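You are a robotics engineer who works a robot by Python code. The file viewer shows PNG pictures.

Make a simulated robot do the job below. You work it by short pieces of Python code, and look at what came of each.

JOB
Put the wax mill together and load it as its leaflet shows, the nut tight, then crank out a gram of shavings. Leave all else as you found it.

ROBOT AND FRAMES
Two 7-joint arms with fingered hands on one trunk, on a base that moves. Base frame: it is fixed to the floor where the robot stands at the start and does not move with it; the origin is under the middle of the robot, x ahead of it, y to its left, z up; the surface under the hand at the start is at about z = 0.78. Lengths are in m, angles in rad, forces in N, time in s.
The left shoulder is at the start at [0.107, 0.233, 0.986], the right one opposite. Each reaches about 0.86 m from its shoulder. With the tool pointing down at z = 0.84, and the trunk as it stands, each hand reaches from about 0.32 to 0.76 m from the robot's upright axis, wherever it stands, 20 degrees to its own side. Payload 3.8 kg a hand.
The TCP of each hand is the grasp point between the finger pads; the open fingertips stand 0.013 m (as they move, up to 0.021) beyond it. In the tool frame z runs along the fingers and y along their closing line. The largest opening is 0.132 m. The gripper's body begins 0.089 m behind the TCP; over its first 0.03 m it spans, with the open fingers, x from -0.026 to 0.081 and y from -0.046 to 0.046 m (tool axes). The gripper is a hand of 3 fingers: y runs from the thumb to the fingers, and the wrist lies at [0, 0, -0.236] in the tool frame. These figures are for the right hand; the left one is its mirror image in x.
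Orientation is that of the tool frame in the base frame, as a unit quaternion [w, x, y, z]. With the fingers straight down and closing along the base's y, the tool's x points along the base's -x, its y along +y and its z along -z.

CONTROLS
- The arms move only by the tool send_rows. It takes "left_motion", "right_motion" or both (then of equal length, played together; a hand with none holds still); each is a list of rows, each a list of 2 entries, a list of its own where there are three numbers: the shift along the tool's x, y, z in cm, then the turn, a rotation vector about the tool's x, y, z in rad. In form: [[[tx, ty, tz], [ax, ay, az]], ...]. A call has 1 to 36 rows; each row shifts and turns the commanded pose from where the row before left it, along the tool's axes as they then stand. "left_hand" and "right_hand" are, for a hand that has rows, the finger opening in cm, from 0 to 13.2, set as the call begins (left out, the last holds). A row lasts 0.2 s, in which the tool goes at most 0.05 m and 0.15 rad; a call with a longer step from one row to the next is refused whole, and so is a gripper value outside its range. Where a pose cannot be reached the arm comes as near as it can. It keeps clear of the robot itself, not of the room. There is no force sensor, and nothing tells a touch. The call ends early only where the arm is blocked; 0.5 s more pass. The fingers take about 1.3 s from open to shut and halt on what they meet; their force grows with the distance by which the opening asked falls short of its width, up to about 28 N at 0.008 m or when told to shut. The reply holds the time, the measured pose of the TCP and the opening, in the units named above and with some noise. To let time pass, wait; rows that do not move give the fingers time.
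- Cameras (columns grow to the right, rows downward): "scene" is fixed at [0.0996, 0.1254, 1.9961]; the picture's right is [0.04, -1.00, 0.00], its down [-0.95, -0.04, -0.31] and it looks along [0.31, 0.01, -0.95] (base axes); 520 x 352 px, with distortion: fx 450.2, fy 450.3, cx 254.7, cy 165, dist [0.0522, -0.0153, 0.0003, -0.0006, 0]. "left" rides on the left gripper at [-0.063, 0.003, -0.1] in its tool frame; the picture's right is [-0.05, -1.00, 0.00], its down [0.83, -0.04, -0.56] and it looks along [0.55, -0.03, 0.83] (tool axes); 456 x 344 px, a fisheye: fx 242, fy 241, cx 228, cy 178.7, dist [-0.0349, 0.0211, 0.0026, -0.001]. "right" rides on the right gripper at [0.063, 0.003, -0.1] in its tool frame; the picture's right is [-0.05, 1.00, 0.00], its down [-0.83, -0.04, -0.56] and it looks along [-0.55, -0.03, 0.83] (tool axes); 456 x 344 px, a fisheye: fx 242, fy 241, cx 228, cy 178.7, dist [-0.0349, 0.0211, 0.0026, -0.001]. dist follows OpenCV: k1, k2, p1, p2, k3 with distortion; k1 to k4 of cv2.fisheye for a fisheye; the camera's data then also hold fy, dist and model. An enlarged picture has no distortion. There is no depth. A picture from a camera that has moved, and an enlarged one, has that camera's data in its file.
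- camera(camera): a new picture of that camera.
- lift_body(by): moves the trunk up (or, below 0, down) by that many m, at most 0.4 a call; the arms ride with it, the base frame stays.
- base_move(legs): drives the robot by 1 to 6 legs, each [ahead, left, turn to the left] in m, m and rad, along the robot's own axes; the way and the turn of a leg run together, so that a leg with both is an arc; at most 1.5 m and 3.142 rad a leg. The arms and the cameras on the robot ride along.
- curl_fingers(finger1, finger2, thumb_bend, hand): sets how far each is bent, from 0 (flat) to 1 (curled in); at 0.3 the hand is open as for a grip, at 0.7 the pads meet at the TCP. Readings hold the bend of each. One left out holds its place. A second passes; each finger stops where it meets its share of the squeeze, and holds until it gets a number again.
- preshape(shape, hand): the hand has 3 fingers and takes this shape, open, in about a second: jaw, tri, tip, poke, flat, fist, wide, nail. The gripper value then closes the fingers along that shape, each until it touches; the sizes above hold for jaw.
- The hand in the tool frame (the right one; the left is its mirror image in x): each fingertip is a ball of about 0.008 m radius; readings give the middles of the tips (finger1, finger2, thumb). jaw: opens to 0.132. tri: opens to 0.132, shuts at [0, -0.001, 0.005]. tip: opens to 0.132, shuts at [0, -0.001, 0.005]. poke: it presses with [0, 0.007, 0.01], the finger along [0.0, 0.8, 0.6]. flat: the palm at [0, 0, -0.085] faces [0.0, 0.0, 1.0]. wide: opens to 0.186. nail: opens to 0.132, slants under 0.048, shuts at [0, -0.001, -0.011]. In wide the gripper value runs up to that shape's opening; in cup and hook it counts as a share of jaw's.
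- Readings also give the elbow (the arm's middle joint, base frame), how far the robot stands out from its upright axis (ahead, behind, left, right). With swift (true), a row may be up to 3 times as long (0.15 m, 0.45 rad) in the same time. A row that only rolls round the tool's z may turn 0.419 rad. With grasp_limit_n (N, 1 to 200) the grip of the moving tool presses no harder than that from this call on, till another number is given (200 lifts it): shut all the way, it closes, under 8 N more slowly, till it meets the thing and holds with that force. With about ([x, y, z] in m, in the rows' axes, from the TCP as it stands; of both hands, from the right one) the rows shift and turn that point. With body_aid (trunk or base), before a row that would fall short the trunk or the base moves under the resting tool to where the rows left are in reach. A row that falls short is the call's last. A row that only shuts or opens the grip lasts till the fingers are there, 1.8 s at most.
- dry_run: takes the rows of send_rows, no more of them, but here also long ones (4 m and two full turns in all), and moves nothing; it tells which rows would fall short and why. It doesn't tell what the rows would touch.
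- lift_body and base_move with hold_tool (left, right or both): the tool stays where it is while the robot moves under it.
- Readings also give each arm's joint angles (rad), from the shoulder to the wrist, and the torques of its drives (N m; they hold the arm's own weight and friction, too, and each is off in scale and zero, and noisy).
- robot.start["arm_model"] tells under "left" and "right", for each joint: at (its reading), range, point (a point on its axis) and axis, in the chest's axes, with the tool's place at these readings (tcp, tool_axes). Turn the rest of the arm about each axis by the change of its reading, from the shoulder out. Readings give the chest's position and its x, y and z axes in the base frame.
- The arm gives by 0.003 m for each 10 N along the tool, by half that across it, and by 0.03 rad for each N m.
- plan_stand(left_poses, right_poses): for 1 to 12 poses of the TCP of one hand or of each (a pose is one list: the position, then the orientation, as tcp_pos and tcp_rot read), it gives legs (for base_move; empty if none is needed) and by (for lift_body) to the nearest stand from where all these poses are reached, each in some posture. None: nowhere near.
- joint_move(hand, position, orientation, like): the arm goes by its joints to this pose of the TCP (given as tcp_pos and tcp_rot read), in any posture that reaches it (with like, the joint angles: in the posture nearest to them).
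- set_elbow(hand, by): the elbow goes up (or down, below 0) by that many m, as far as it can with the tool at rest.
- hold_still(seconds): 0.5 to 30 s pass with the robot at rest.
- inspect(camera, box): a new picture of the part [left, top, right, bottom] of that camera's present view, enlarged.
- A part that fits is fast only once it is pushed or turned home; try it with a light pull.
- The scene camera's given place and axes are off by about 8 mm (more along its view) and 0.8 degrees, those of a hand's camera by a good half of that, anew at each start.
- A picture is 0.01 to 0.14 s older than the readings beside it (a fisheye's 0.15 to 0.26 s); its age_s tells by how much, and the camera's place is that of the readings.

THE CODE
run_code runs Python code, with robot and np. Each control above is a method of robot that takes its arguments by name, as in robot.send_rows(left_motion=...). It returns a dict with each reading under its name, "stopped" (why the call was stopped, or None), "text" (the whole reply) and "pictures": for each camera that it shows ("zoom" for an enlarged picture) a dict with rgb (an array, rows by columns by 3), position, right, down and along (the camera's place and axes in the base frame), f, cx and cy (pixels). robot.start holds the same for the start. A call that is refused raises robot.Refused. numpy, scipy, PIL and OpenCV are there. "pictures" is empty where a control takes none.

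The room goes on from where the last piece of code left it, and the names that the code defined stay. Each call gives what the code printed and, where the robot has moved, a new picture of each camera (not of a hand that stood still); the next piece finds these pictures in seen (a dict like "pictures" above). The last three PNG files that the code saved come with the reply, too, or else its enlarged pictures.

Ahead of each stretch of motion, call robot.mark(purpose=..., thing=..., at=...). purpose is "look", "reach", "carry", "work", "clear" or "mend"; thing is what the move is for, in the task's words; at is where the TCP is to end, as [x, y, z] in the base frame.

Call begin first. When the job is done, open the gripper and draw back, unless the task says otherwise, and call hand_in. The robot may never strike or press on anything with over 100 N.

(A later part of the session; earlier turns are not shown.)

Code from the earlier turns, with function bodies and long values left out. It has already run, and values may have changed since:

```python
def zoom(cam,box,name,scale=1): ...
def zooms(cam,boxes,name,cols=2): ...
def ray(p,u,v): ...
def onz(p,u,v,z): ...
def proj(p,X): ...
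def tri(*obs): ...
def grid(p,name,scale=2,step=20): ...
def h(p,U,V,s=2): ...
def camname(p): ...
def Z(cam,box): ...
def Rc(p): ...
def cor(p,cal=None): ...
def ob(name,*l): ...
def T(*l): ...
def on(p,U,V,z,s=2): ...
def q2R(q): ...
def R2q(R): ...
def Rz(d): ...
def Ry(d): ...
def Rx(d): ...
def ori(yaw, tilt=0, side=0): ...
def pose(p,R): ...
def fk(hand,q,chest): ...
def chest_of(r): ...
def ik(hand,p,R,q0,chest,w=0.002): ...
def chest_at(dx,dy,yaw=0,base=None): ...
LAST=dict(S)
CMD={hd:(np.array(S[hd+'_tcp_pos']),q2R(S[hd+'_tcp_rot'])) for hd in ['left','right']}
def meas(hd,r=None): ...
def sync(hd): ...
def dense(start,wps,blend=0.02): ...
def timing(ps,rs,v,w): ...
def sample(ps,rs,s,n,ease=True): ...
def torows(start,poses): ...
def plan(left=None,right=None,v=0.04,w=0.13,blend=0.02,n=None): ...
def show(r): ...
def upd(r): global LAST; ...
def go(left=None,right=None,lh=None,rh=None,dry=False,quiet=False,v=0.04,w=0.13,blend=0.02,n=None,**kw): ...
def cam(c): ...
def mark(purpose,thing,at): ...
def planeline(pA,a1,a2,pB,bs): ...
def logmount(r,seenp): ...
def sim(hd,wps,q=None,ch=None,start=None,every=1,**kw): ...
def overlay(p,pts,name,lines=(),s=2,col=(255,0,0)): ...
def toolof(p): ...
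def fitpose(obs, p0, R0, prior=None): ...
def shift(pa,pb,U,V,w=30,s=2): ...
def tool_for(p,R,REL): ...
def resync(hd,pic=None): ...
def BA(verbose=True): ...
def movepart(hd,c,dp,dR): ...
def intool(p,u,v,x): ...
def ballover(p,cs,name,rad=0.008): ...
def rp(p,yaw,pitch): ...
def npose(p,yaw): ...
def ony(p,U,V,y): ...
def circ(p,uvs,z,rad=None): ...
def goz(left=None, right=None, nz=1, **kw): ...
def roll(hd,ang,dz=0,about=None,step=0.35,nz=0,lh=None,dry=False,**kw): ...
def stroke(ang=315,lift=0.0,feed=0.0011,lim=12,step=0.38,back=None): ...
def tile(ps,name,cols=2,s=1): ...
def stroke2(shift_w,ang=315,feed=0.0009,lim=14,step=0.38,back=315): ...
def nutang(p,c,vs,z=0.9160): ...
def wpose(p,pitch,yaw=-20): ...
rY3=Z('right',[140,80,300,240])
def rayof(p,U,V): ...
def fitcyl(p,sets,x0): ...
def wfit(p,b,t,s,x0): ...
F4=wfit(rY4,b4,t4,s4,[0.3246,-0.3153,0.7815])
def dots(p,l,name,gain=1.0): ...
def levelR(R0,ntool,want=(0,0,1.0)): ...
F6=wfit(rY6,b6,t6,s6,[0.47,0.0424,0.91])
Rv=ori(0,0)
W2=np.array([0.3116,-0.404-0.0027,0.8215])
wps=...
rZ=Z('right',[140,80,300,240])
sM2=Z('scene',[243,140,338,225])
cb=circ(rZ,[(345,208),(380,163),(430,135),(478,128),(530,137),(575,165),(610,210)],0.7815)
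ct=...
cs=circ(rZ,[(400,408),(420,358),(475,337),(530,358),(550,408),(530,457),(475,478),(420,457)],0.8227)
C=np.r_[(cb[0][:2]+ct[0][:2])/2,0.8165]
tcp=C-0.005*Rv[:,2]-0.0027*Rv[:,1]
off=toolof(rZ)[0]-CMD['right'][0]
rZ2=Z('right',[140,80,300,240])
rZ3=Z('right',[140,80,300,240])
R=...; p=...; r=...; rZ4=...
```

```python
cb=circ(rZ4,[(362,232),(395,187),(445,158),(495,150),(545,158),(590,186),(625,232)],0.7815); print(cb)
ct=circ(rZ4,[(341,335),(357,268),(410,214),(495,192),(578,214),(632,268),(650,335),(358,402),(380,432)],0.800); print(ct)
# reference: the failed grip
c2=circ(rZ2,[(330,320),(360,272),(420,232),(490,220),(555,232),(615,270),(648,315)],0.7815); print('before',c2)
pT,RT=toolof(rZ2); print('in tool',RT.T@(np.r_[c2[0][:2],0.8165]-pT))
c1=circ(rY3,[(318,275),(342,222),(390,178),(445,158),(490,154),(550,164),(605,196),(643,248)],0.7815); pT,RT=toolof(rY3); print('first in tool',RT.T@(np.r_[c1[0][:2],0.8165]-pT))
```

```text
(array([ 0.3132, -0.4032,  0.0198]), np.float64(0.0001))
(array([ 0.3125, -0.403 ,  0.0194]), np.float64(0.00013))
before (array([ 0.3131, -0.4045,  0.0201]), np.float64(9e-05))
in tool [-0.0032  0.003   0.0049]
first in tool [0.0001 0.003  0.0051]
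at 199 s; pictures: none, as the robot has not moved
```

```python
def rep(p,b,t,s=None):
    pT,RT=toolof(p)
    for nm,l,z,rad in (('b',b,0.7815,0.0192),('t',t,0.800,0.0192),('s',s,0.8227,0.008)):
        if l is None: continue
        c,e=circ(p,l,z,rad); print(nm,c[:2],e,'tool',RT.T@(np.r_[c[:2],0.8165]-pT))
print('rZ4'); rep(rZ4,[(362,232),(395,187),(445,158),(495,150),(545,158),(590,186),(625,232)],[(341,335),(357,268),(410,214),(495,192),(578,214),(632,268),(650,335),(358,402),(380,432)])
print('rZ2'); rep(rZ2,[(330,330),(360,272),(420,232),(490,220),(555,232),(615,270),(648,315)],[(305,440),(325,365),(385,305),(490,281),(590,307),(635,345),(330,530),(400,597),(640,550),(670,500)],[(401,582),(422,525),(490,500),(560,525),(582,582),(558,635),(490,658),(425,635)])
print('rY3'); rep(rY3,[(318,275),(342,222),(390,178),(445,158),(490,154),(550,164),(605,196),(643,248)],[(298,405),(306,362),(338,310),(398,265),(450,250),(500,248),(560,260),(615,290),(330,490),(400,540),(620,512)],[(401,565),(420,518),(490,494),(556,518),(579,565),(558,610),(490,633),(425,611)])
dots(rZ2,[(330,330),(360,272),(420,232),(490,220),(555,232),(615,270),(648,315),(305,440),(325,365),(385,305),(490,281),(590,307),(635,345),(330,530),(400,597),(640,550),(670,500),(401,582),(422,525),(490,500),(560,525),(582,582),(558,635),(490,658),(425,635)],'z1.png',2.5)
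```

```text
rZ4
b [ 0.3125 -0.4031] 0.00028 tool [-0.0028  0.0034  0.0359]
t [ 0.3124 -0.4031] 0.00026 tool [-0.0028  0.0035  0.0359]
rZ2
b [ 0.312  -0.4044] 0.0004 tool [-0.0021  0.0031  0.0049]
t [ 0.3125 -0.4045] 0.00091 tool [-0.0025  0.0031  0.0049]
s [ 0.3124 -0.4043] 0.00051 tool [-0.0025  0.0032  0.0049]
rY3
b [ 0.325  -0.3146] 0.00013 tool [-0.0001  0.003   0.0052]
t [ 0.3255 -0.3148] 0.00016 tool [-0.0005  0.0031  0.0053]
s [ 0.325  -0.3145] 0.00047 tool [-0.      0.0032  0.0052]
at 199 s; pictures: z1.png
```

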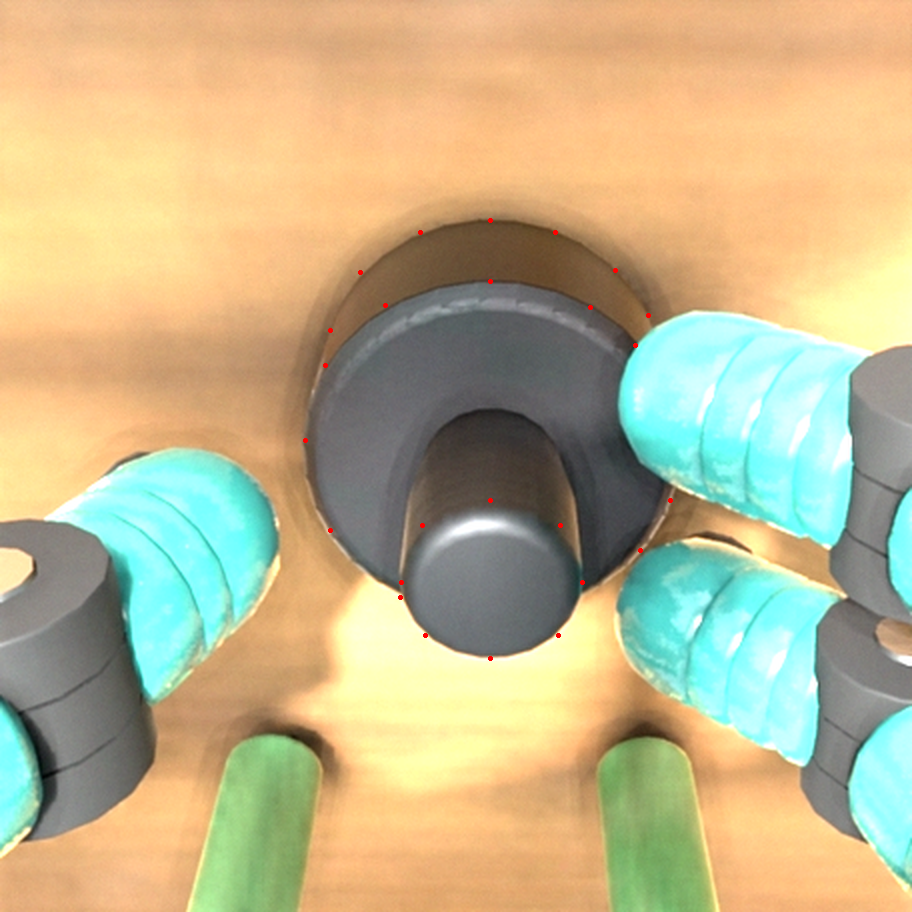

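```python
p,R=CMD['right']
tgt=p+np.array([0.0021,0.0005,-0.0335])
mark('mend','weight',[0.3118,-0.406,0.8185])
r=robot.send_rows(right_motion=[[[0,0,0],[0,0,0]]],right_hand=3.0); upd(r)
r=goz(right=[(tgt+np.array([0,0,0.018]),R),(tgt,R)],nz=1,v=0.012,blend=0.004)
rZ5=Z('right',[140,80,300,240]); grid(rZ5,'z1.png'); print(toolof(rZ5)[0]); print(LAST['right_fingertips'])
```

```text
left pos [0.3947 0.2506 0.9332] err mm [-0.3  0.6 -1.8] rot err deg [-0.1   0.06 -0.2 ] grip 0.0458 q [ 1.57  1.72 -1.03  1.92 -0.83  1.24  0.41] elb [0.15 0.54 1.13]
right pos [ 0.3121 -0.4068  0.8157] err mm [-0.1  0.4 -4.7] rot err deg [ 0.11 -0.34  0.  ] grip 0.0306 q [ 1.31  2.   -1.13  2.23  1.7  -1.14 -0.95] elb [ 0.07 -0.54  1.17]
t 200.6 stopped None
[ 0.311  -0.4087  0.8168]
[[0.0125, 0.0219, 0.0048], [-0.0117, 0.0229, 0.0048], [-0.0003, -0.0237, 0.0049]]
at 201 s; pictures: scene, right, z1.png
```

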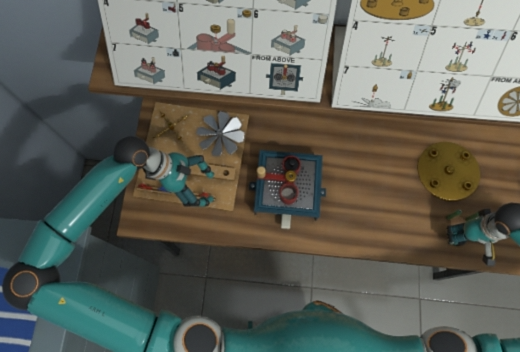

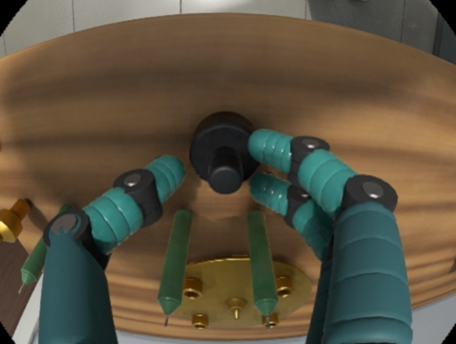

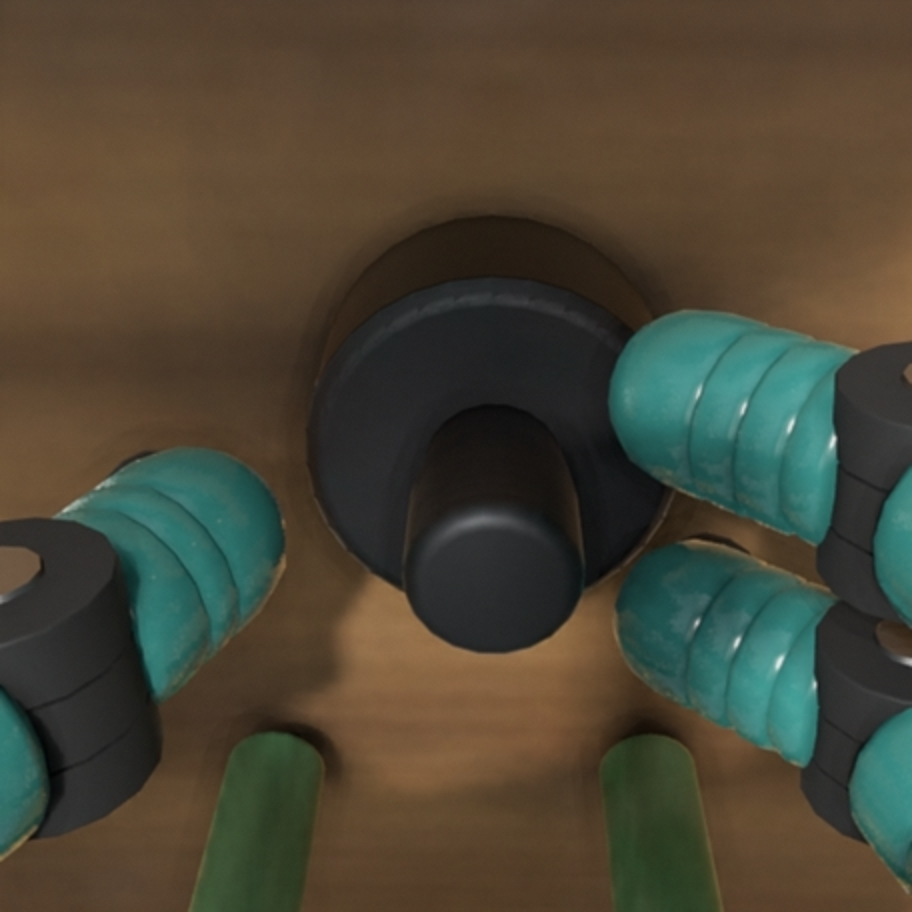

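```python
bb=[(331,327),(361,268),(421,228),(492,215),(557,228),(617,266),(650,312)]
tt=[(307,437),(326,361),(386,301),(492,277),(592,303),(632,335),(331,525),(400,590),(640,553),(672,498)]
ss=[(404,578),(425,521),(493,496),(563,521),(585,578),(561,630),(493,653),(428,630)]
rep(rZ5,bb,tt,ss)
print(wfit(rZ5,bb,tt,ss,[0.312,-0.404,0.78]))
print(wfit(rZ2,[(330,330),(360,272),(420,232),(490,220),(555,232),(615,270),(648,315)],[(305,440),(325,365),(385,305),(490,281),(590,307),(635,345),(330,530),(400,597),(640,550),(670,500)],[(401,582),(422,525),(490,500),(560,525),(582,582),(558,635),(490,658),(425,635)],[0.312,-0.404,0.78]))
rZ6=Z('right',[140,80,300,240]); print(toolof(rZ6)[0]); rep(rZ6,bb,tt,ss)
```

```text
b [ 0.3113 -0.4052] 0.00028 tool [-0.0003  0.0035  0.0003]
t [ 0.3109 -0.405 ] 0.00068 tool [0.     0.0037 0.0003]
s [ 0.3099 -0.405 ] 0.00037 tool [0.0011 0.0037 0.0003]
foot [ 0.3121 -0.4052  0.7793] tilt deg [-0.9  0. ] rms 0.21 | tool [-0.001   0.0034  0.0375] [ 0.0107  0.0056 -0.9999]
(array([-0.001 ,  0.0034,  0.0375]), array([ 0.0107,  0.0056, -0.9999]))
foot [ 0.3115 -0.4043  0.7841] tilt deg [-1.   0.1] rms 0.2 | tool [-0.0014  0.0031  0.0374] [ 0.0129  0.0053 -0.9999]
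(array([-0.0014,  0.0031,  0.0374]), array([ 0.0129,  0.0053, -0.9999]))
[ 0.311  -0.4087  0.8168]
b [ 0.3113 -0.4052] 0.00028 tool [-0.0003  0.0035  0.0003]
t [ 0.3109 -0.405 ] 0.00068 tool [0.     0.0037 0.0003]
s [ 0.3099 -0.405 ] 0.00037 tool [0.0011 0.0037 0.0003]
at 201 s; pictures: 425_zoom.png
```

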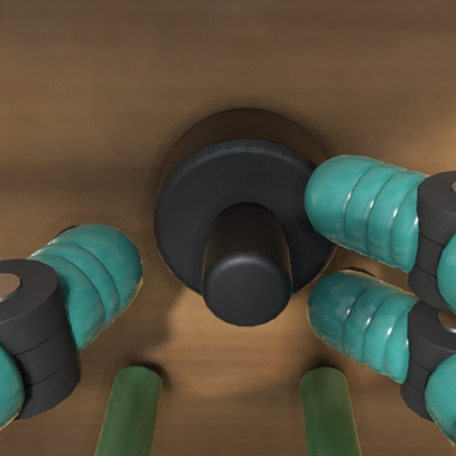

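```python
r=robot.hold_still(seconds=0.5); upd(r); show(r)
rZ6=Z('right',[140,80,300,240]); grid(rZ6,'z1.png'); print(toolof(rZ6)[0], CMD['right'][0])
```

```text
left pos [0.3947 0.2507 0.9333] err mm [-0.3  0.7 -1.7] rot err deg [-0.1   0.01 -0.36] grip 0.0458 q [ 1.57  1.72 -1.03  1.92 -0.83  1.24  0.41] elb [0.15 0.54 1.13]
right pos [ 0.3119 -0.4067  0.816 ] err mm [-0.3  0.5 -4.4] rot err deg [ 0.11 -0.34  0.  ] grip 0.0306 q [ 1.31  2.   -1.13  2.23  1.7  -1.14 -0.95] elb [ 0.07 -0.54  1.17]
t 201.1 stopped None
[ 0.3108 -0.4086  0.8171] [ 0.3122 -0.4072  0.8204]
at 201 s; pictures: scene, z1.png
```

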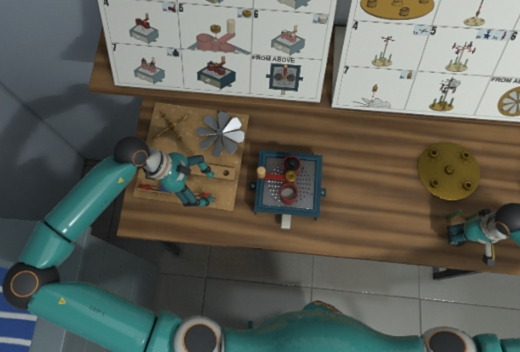

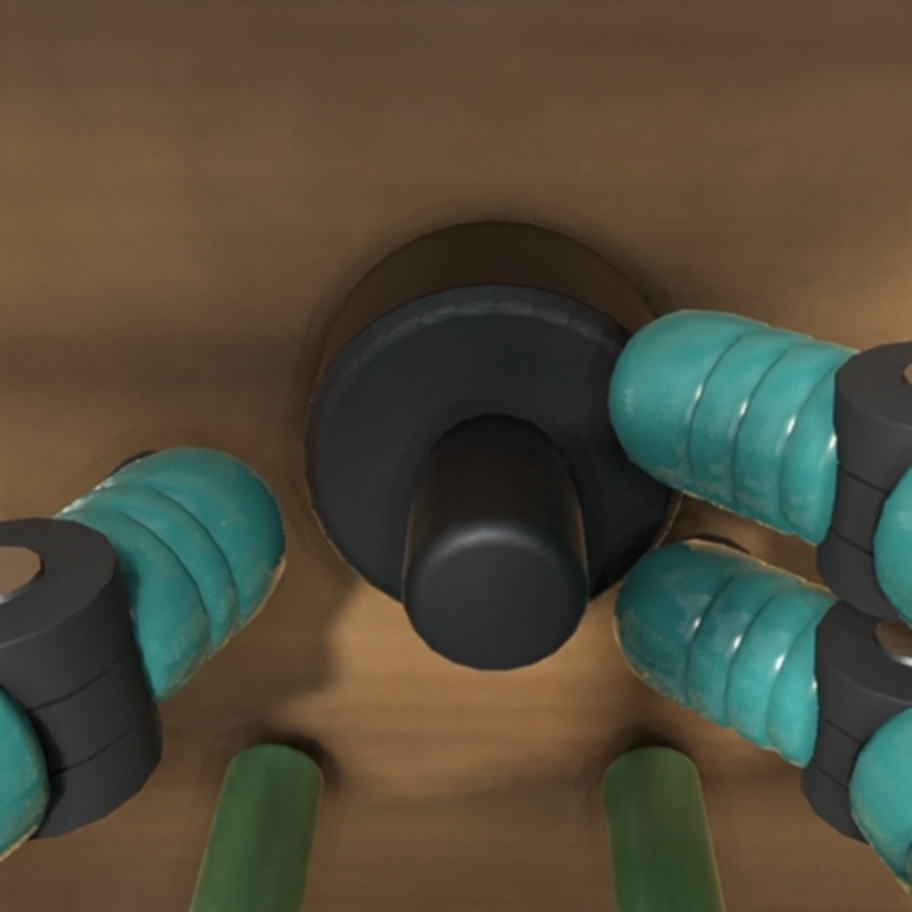

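```python
def cross(F):
    f,n=F; t=(0.005-f[2])/n[2]; return (f+t*n).round(4),round(t,4)
bb=[(329,335),(360,274),(421,234),(493,221),(560,234),(620,273),(655,318)]
tt=[(304,447),(324,370),(386,309),(493,284),(595,311),(632,338),(329,538),(402,603),(645,560),(678,500)]
ss=[(404,594),(426,536),(495,510),(566,536),(588,594),(564,647),(495,671),(428,647)]
Fz=wfit(rZ6,bb,tt,ss,[0.312,-0.404,0.78]); print(cross(Fz)); rep(rZ6,bb,tt,ss)
print('failed',cross((np.array([-0.0014,0.0031,0.0374]),np.array([0.0129,0.0053,-0.9999]))))
print('first',cross(F4),'held',cross(F6))
dots(rZ6,bb+tt+ss,'z1.png',2.5)
```

```text
foot [ 0.3117 -0.405   0.7823] tilt deg [-0.7  0.1] rms 0.19 | tool [-0.0007  0.0035  0.0349] [ 0.007   0.0068 -1.    ]
(array([-0.0005,  0.0037,  0.005 ]), np.float64(0.0299))
b [ 0.3118 -0.405 ] 0.00039 tool [-0.0009  0.0036  0.0006]
t [ 0.3119 -0.405 ] 0.00038 tool [-0.0011  0.0036  0.0006]
s [ 0.3117 -0.4049] 0.00036 tool [-0.0008  0.0037  0.0006]
failed (array([-0.001 ,  0.0033,  0.005 ]), np.float64(0.0324))
first (array([-0.0006,  0.0032,  0.005 ]), np.float64(0.0355)) held (array([-0.0011,  0.0038,  0.005 ]), np.float64(0.0363))
at 201 s; pictures: z1.png
```

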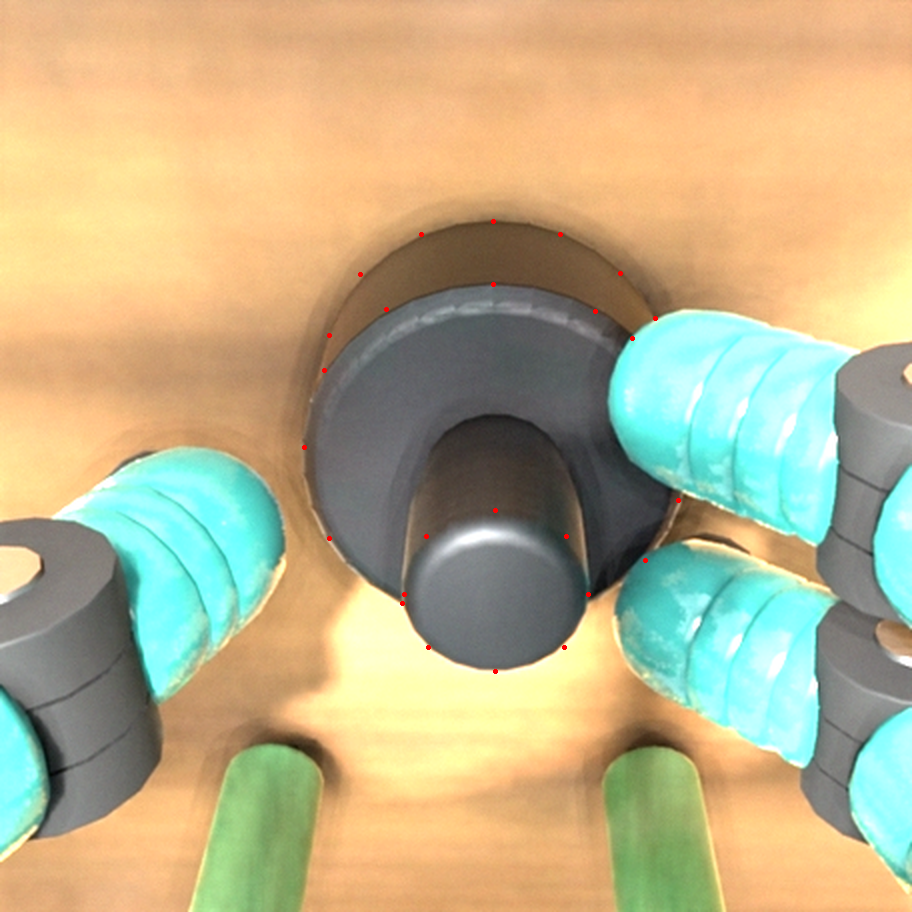

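```python
mark('reach','weight',[0.3118,-0.406,0.817])
r=robot.send_rows(right_motion=[[[0,0,0],[0,0,0]]]*2,right_hand=0.3,grasp_limit_n=200); upd(r); show(r)
rZ7=Z('right',[140,80,300,240]); grid(rZ7,'z1.png'); print(LAST['right_fingertips'],LAST['right_bend'])
```

```text
left pos [0.3946 0.2506 0.9333] err mm [-0.4  0.6 -1.7] rot err deg [-0.1   0.01 -0.36] grip 0.0458 q [ 1.57  1.72 -1.03  1.92 -0.83  1.24  0.41] elb [0.15 0.54 1.13]
right pos [ 0.3119 -0.4068  0.8157] err mm [-0.3  0.4 -4.7] rot err deg [ 0.11 -0.34  0.  ] grip 0.0091 q [ 1.31  2.   -1.13  2.23  1.7  -1.14 -0.95] elb [ 0.07 -0.54  1.17]
t 202.8 stopped None
[[0.0126, 0.0081, 0.0043], [-0.0121, 0.0126, 0.0042], [-0.0004, -0.0107, 0.0031]] [0.7, 0.68, 0.68]
at 203 s; pictures: scene, right, z1.png
```

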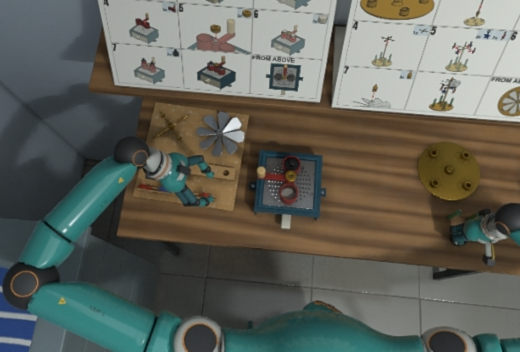

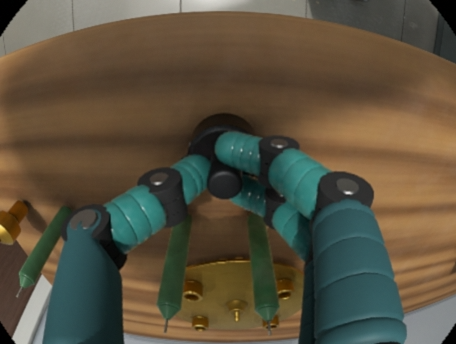

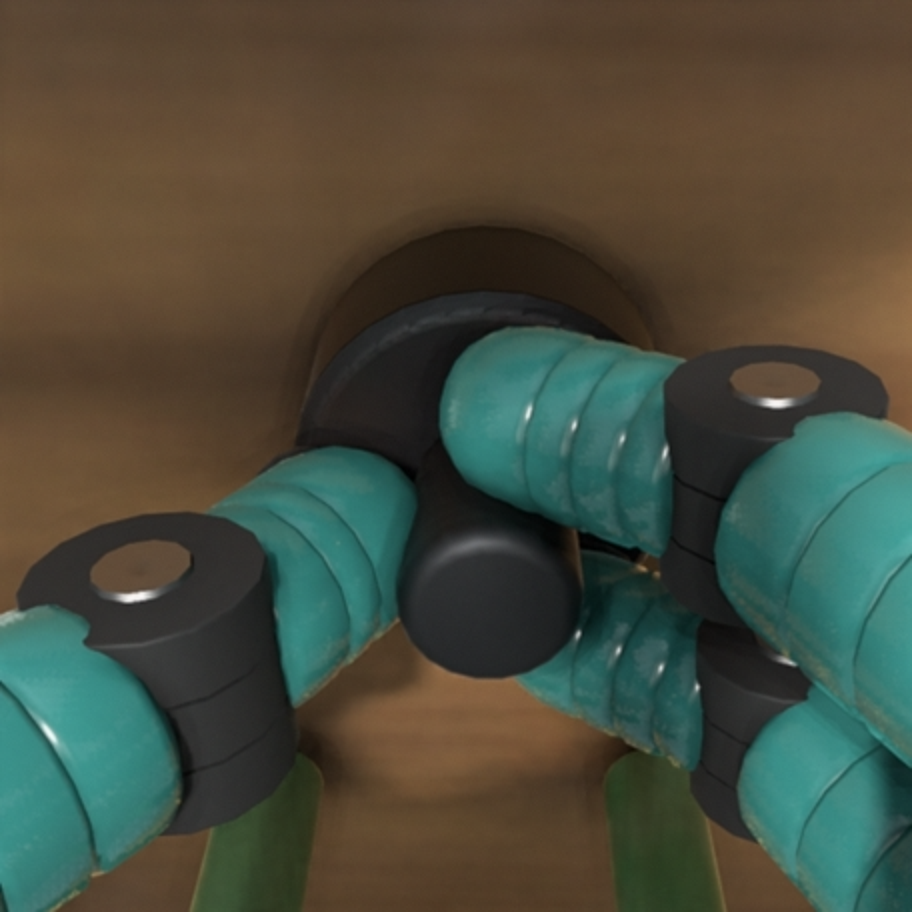

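```python
p,R=CMD['right']
mark('carry','weight',[0.397,0.046,0.915])
r=goz(right=[(p+np.array([0,0,0.012]),R)],nz=2,v=0.004,blend=0.002)
rZ8=Z('right',[140,80,300,240]); grid(rZ8,'z1.png'); print(toolof(rZ8)[0]); print(LAST['right_fingertips'],LAST['right_bend'])
```

```text
left pos [0.3947 0.2506 0.9333] err mm [-0.3  0.6 -1.7] rot err deg [-0.1   0.06 -0.2 ] grip 0.0458 q [ 1.57  1.72 -1.03  1.92 -0.83  1.24  0.41] elb [0.15 0.54 1.13]
right pos [ 0.3127 -0.4052  0.828 ] err mm [ 0.5  2.  -4.4] rot err deg [ 0.11 -0.34  0.  ] grip 0.0077 q [ 1.32  2.01 -1.11  2.23  1.73 -1.16 -0.96] elb [ 0.07 -0.54  1.18]
t 204.3 stopped None
[ 0.3114 -0.4067  0.8293]
[[0.0126, 0.0081, 0.0043], [-0.0123, 0.0108, 0.004], [-0.0004, -0.0099, 0.0032]] [0.7, 0.68, 0.68]
at 204 s; pictures: scene, right, z1.png
```

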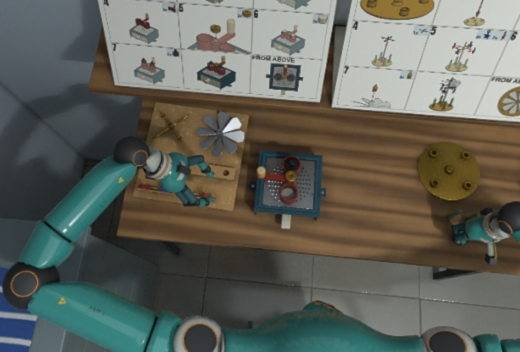

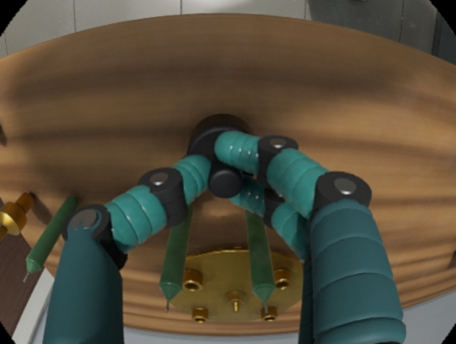

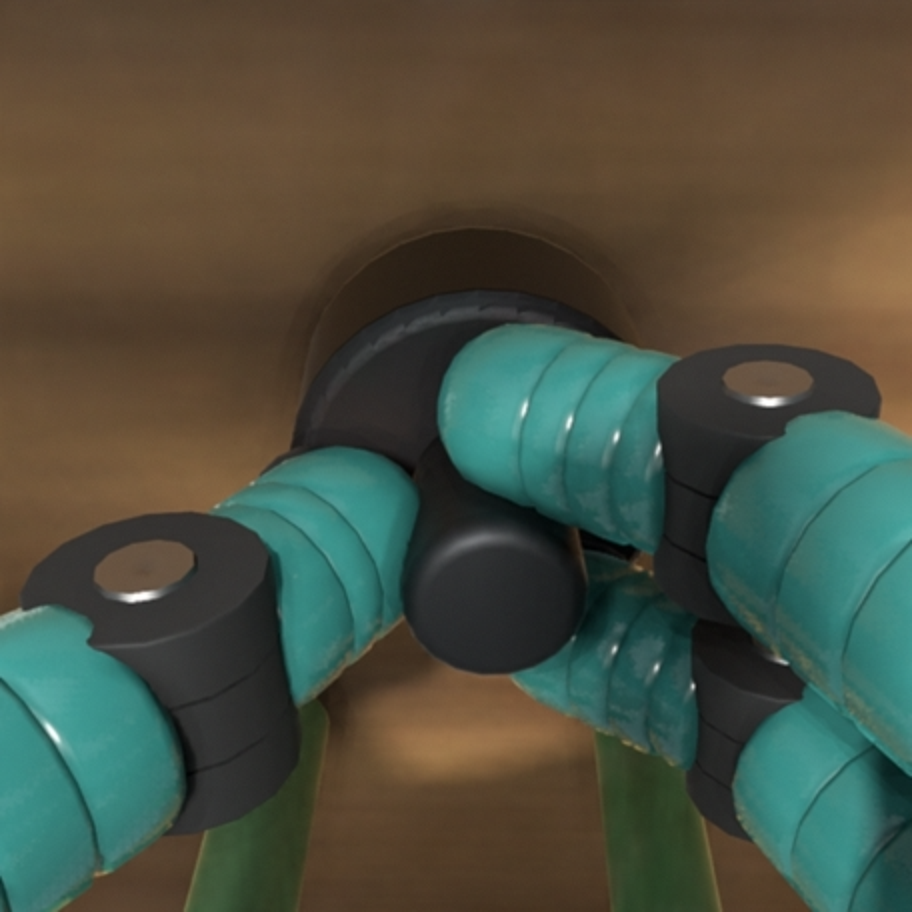

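```python
b8=[(312,340),(343,283),(405,242),(478,228),(545,238),(603,275),(632,330)]
t8=[(294,445),(312,380),(372,318),(480,290),(570,308),(622,340)]
s8=[(404,592),(426,534),(495,508),(565,534),(586,592),(563,647),(495,673),(428,647)]
F8=wfit(rZ8,b8,t8,s8,[0.312,-0.404,0.79])
CBn=circ(sM2,[(430,431),(452,378),(507,357),(562,379),(584,433),(562,485),(507,506),(452,484)],0.898); print(CBn)
fT,nT=F8; nT=nT-np.array([0.007,0.0068,0])*0.5; nT/=np.linalg.norm(nT)
RB=levelR(ori(10,0),nT)
footB=np.array([0.3975,0.049,0.910]); pB=footB-RB@fT; print(pB)
p,R=CMD['right']
wps=[(p+np.array([0,0.005,0.04]),R),(np.array([0.325,-0.31,0.915]),levelR(ori(2,0),nT)),(np.array([0.385,-0.06,0.96]),RB),(pB+np.array([0,0,0.012]),RB),(pB+np.array([0,0,0.001]),RB)]
r=goz(right=wps,nz=3,v=0.033)
rZ9=Z('right',[140,80,300,240]); grid(rZ9,'z1.png'); print(toolof(rZ9)[0]); print(LAST['right_fingertips'])
lZ9=Z('left',[190,160,290,260]); grid(lZ9,'z2.png')
```

```text
foot [ 0.313  -0.4052  0.7942] tilt deg [-1.5  3. ] rms 0.25 | tool [-0.0015  0.0014  0.0351] [ 0.0223  0.0569 -0.9981]
(array([0.3966, 0.0492, 0.0234]), np.float64(0.00025))
[0.3972 0.0456 0.945 ]
left pos [0.3947 0.2507 0.9332] err mm [-0.3  0.7 -1.8] rot err deg [-0.1   0.01 -0.36] grip 0.0458 q [ 1.57  1.72 -1.04  1.92 -0.83  1.24  0.41] elb [0.15 0.54 1.13]
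right pos [0.3962 0.0469 0.9435] err mm [-1.   1.3 -2.5] rot err deg [ 0.17 -0.42  0.09] grip 0.0072 q [ 2.08  0.61 -1.14  1.66  1.72 -1.7  -0.22] elb [ 0.36 -0.26  1.12]
t 208.4 stopped None
[0.3957 0.0456 0.9468]
[[0.0121, 0.008, 0.0061], [-0.0122, 0.0106, 0.0048], [-0.0004, -0.0099, 0.0032]]
at 208 s; pictures: scene, right, z1.png, z2.png
```

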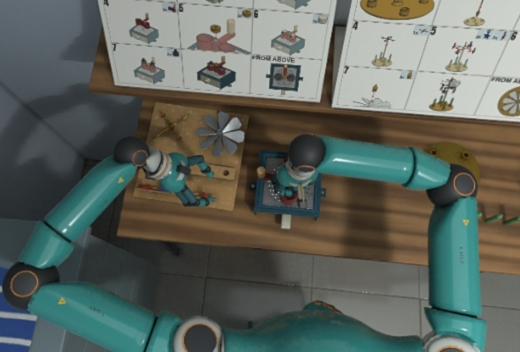

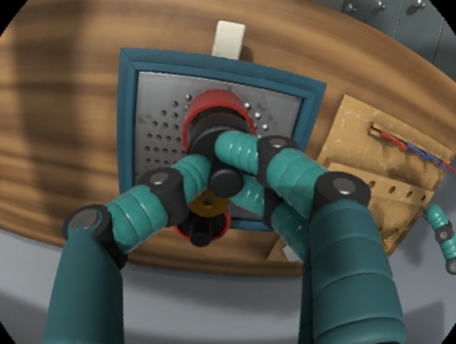

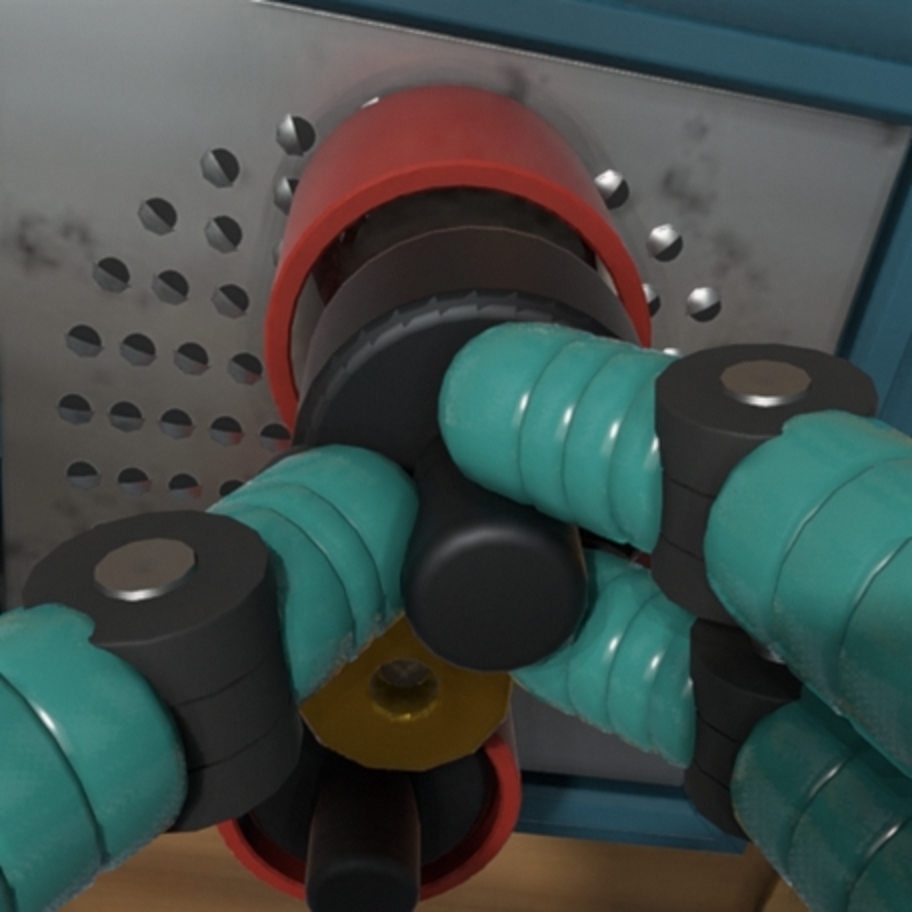

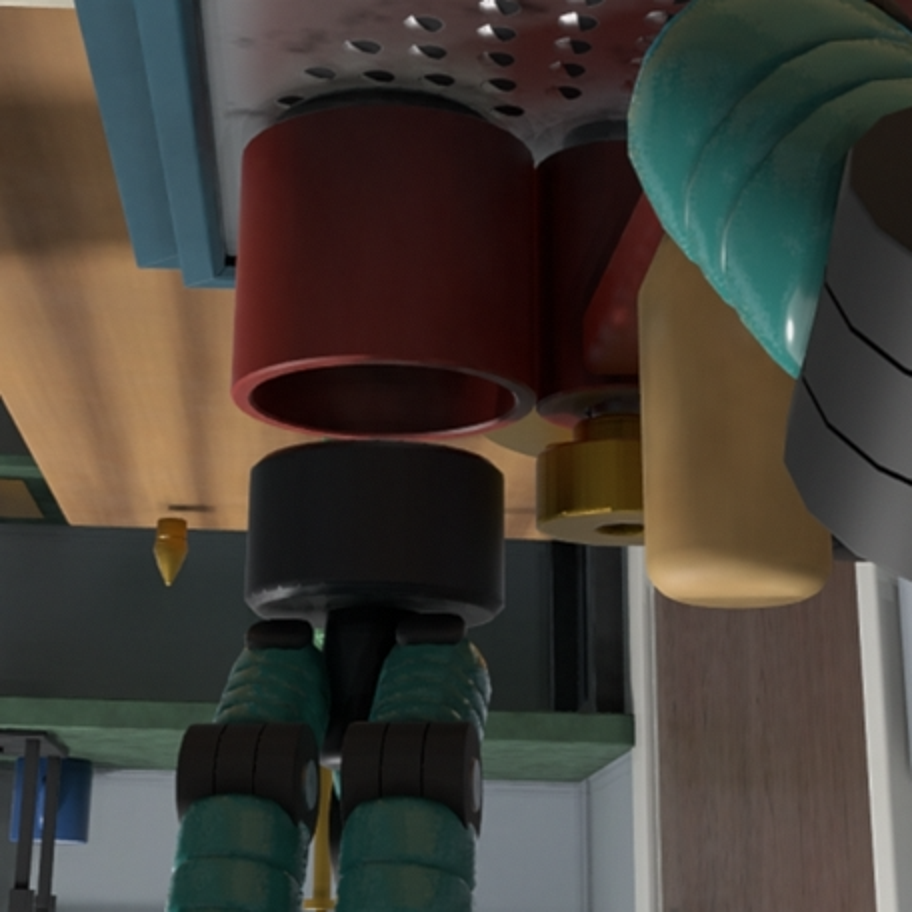

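```python
b9=[(308,342),(340,284),(402,242),(476,227),(543,237),(601,275),(630,330)]
t9=[(293,445),(310,380),(370,318),(478,289),(568,307),(620,340)]
s9=[(404,590),(426,532),(495,506),(565,532),(586,590),(563,644),(495,670),(428,644)]
F9=wfit(rZ9,b9,t9,s9,[0.397,0.049,0.91])
cupo=[(292,435),(269,385),(265,335),(283,268),(330,205),(395,168),(455,160),(520,170),(590,212),(635,275),(652,335)]
cupi=[(296,385),(290,340),(306,280),(348,223),(402,193),(457,186),(515,196),(575,233),(615,285)]
for z in (0.897,0.898,0.899): print(z,circ(rZ9,cupo,z),circ(rZ9,cupi,z))
for z in (0.910,0.911,0.912): print(z,circ(rZ9,b9,z,0.0192))
print('left cup',ony(lZ9,231,392,0.049),ony(lZ9,536,402,0.049))
print('left foot',ony(lZ9,250,470,0.049),ony(lZ9,504,478,0.049),'top',ony(lZ9,246,598,0.049),ony(lZ9,505,606,0.049))
dots(rZ9,b9+t9+s9+cupo+cupi,'z1.png',2.0)
```

```text
foot [0.3963 0.0489 0.9113] tilt deg [-0.7  0.3] rms 0.25 | tool [-0.0016  0.0011  0.0356] [ 0.0211  0.0639 -0.9977]
0.897 (array([0.3977, 0.0479, 0.0238]), np.float64(0.00027)) (array([0.3975, 0.0478, 0.0206]), np.float64(0.00021))
0.898 (array([0.3973, 0.0478, 0.0236]), np.float64(0.00026)) (array([0.397 , 0.0477, 0.0205]), np.float64(0.00021))
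0.899 (array([0.3969, 0.0477, 0.0235]), np.float64(0.00026)) (array([0.3966, 0.0477, 0.0204]), np.float64(0.00021))
0.91 (array([0.3964, 0.049 , 0.01  ]), np.float64(0.00032))
0.911 (array([0.3962, 0.0489, 0.01  ]), np.float64(0.00029))
0.912 (array([0.3959, 0.0488, 0.01  ]), np.float64(0.00032))
left cup [0.3714 0.049  0.8952] [0.4184 0.049  0.8961]
left foot [0.3748 0.049  0.9074] [0.4135 0.049  0.908 ] top [0.3751 0.049  0.9268] [0.4136 0.049  0.9272]
at 208 s; pictures: z1.png
```

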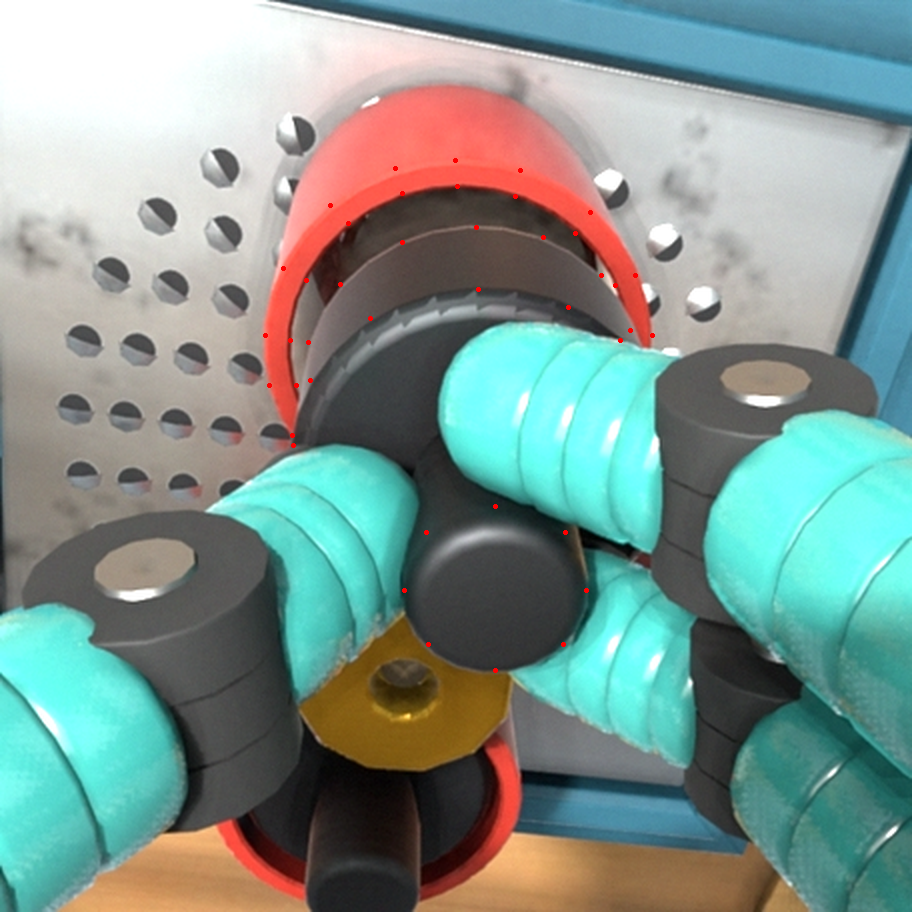

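```python
p,R=CMD['right']
r=goz(right=[(p+np.array([0.0007,-0.0011,-0.0105]),R)],nz=2,v=0.006)
rZa=Z('right',[140,80,300,240]); grid(rZa,'z1.png'); print(toolof(rZa)[0])
lZa=Z('left',[190,160,290,260]); grid(lZa,'z2.png')
```

```text
left pos [0.3947 0.2507 0.9332] err mm [-0.3  0.7 -1.8] rot err deg [-0.1   0.06 -0.2 ] grip 0.0458 q [ 1.57  1.72 -1.04  1.92 -0.83  1.24  0.41] elb [0.15 0.54 1.13]
right pos [0.3966 0.0456 0.9335] err mm [-1.3  1.1 -2. ] rot err deg [ 0.17 -0.41 -0.03] grip 0.0072 q [ 2.06  0.62 -1.15  1.67  1.7  -1.68 -0.22] elb [ 0.36 -0.26  1.12]
t 209.3 stopped None
[0.3974 0.0449 0.9347]
at 209 s; pictures: scene, right, z1.png, z2.png
```

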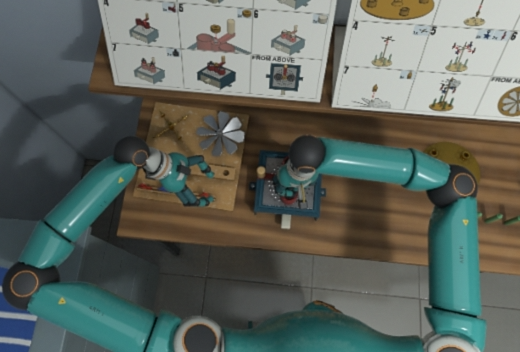

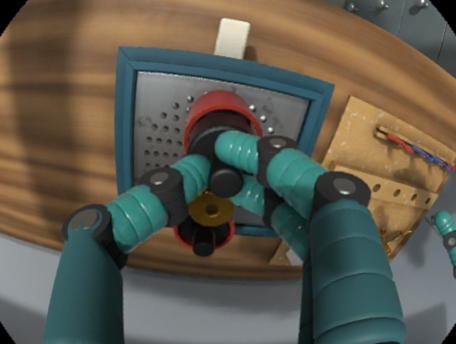

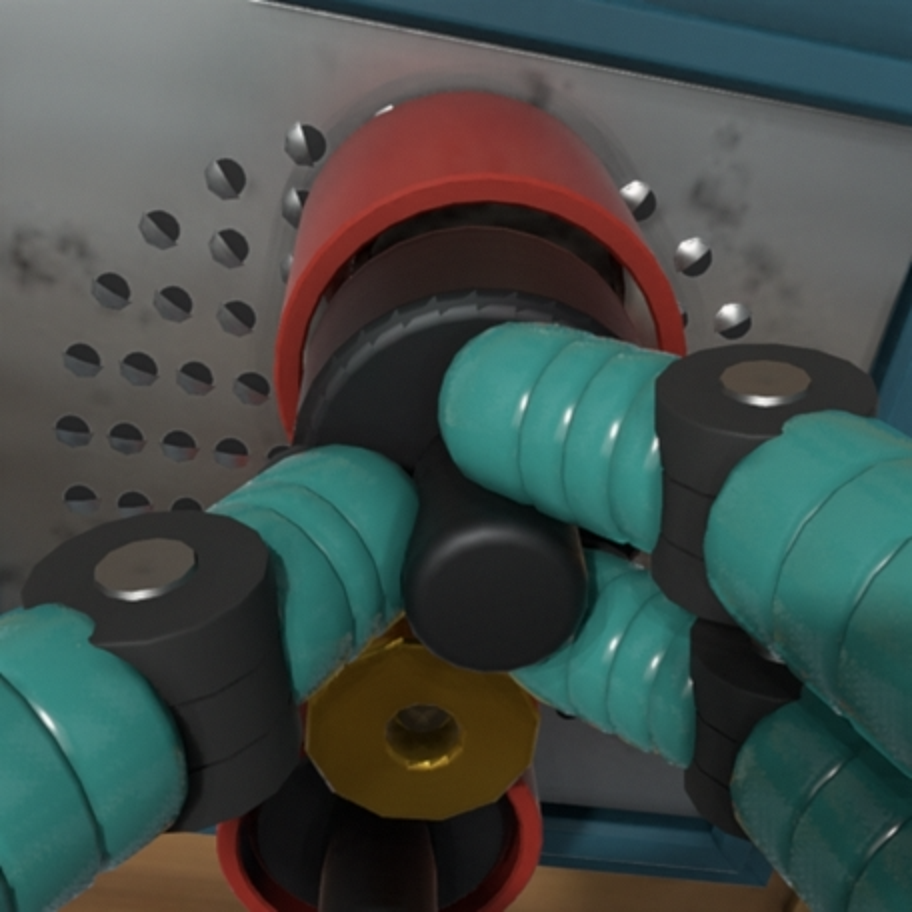

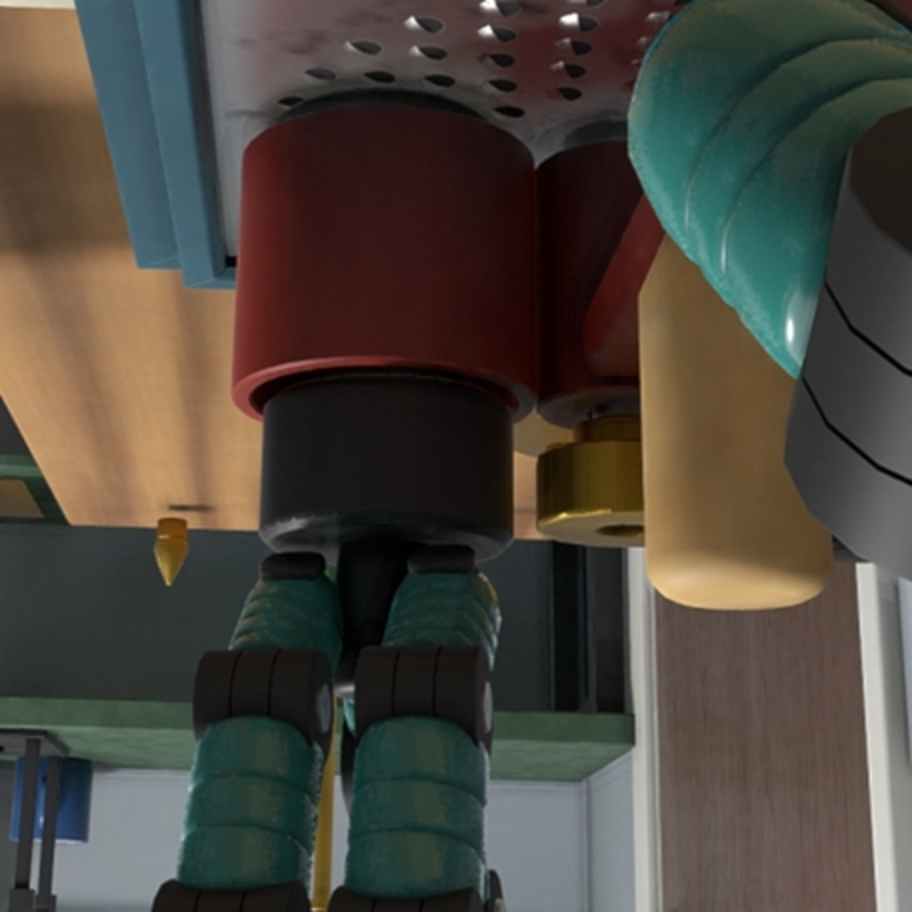

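```python
p,R=CMD['right']
d=np.array([-0.0005,0.0006,0])
r=goz(right=[(p+d+np.array([0,0,-0.0015]),R),(p+d+np.array([0,0,-0.0205]),R)],nz=1,v=0.004,blend=0.001)
rZb=Z('right',[140,80,300,240]); grid(rZb,'z1.png'); print(toolof(rZb)[0])
lZb=Z('left',[190,160,290,260]); grid(lZb,'z2.png')
```

```text
left pos [0.3947 0.2507 0.9332] err mm [-0.3  0.7 -1.8] rot err deg [-0.1   0.06 -0.2 ] grip 0.0458 q [ 1.57  1.72 -1.04  1.92 -0.83  1.24  0.41] elb [0.15 0.54 1.13]
right pos [0.3965 0.0457 0.9125] err mm [-0.9  0.6 -2.5] rot err deg [ 0.18 -0.53 -0.03] grip 0.0072 q [ 2.03  0.61 -1.16  1.68  1.67 -1.66 -0.22] elb [ 0.36 -0.26  1.1 ]
t 211.0 stopped None
[0.3959 0.0452 0.9142]
at 211 s; pictures: scene, right, z1.png, z2.png
```

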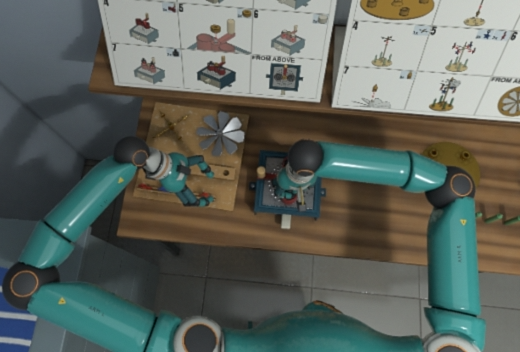

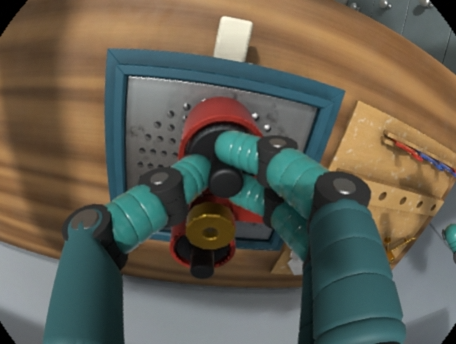

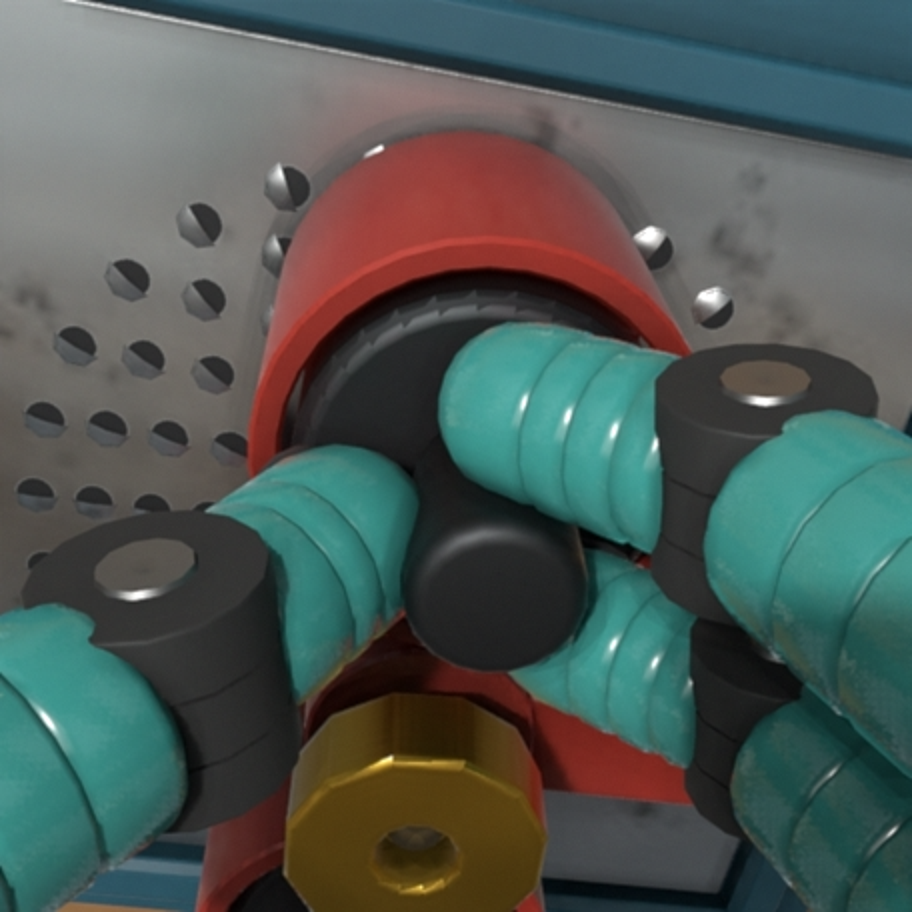

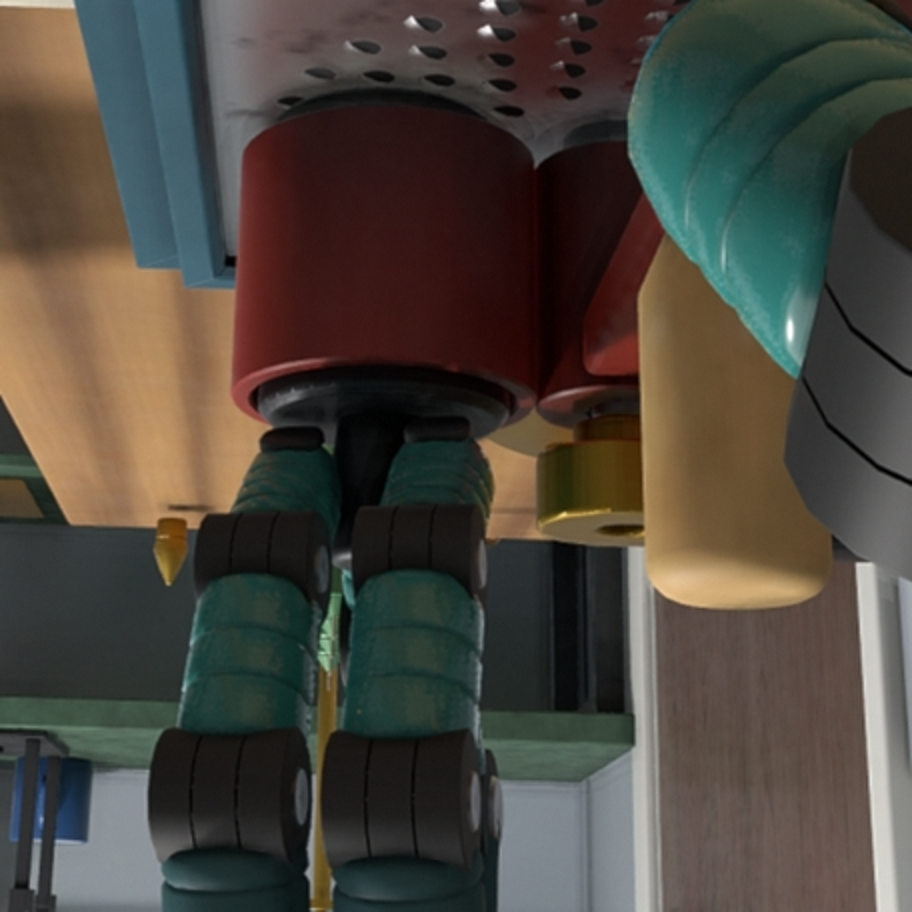

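```python
mark('clear','weight',CMD['right'][0].tolist())
r=robot.send_rows(right_motion=[[[0,0,0],[0,0,0]]]*2,right_hand=3.8); upd(r); show(r)
rZc=Z('right',[140,80,300,240]); grid(rZc,'z1.png'); print(toolof(rZc)[0])
lZc=Z('left',[190,160,290,260]); grid(lZc,'z2.png')
```

```text
left pos [0.3946 0.2507 0.9332] err mm [-0.4  0.7 -1.8] rot err deg [-0.1   0.06 -0.2 ] grip 0.0458 q [ 1.57  1.72 -1.04  1.92 -0.83  1.24  0.41] elb [0.15 0.54 1.13]
right pos [0.3965 0.0457 0.9125] err mm [-0.9  0.6 -2.5] rot err deg [ 0.18 -0.53 -0.03] grip 0.0389 q [ 2.03  0.61 -1.16  1.68  1.67 -1.66 -0.22] elb [ 0.36 -0.26  1.1 ]
t 212.4 stopped None
[0.3959 0.0452 0.9142]
at 212 s; pictures: scene, right, z1.png, z2.png
```

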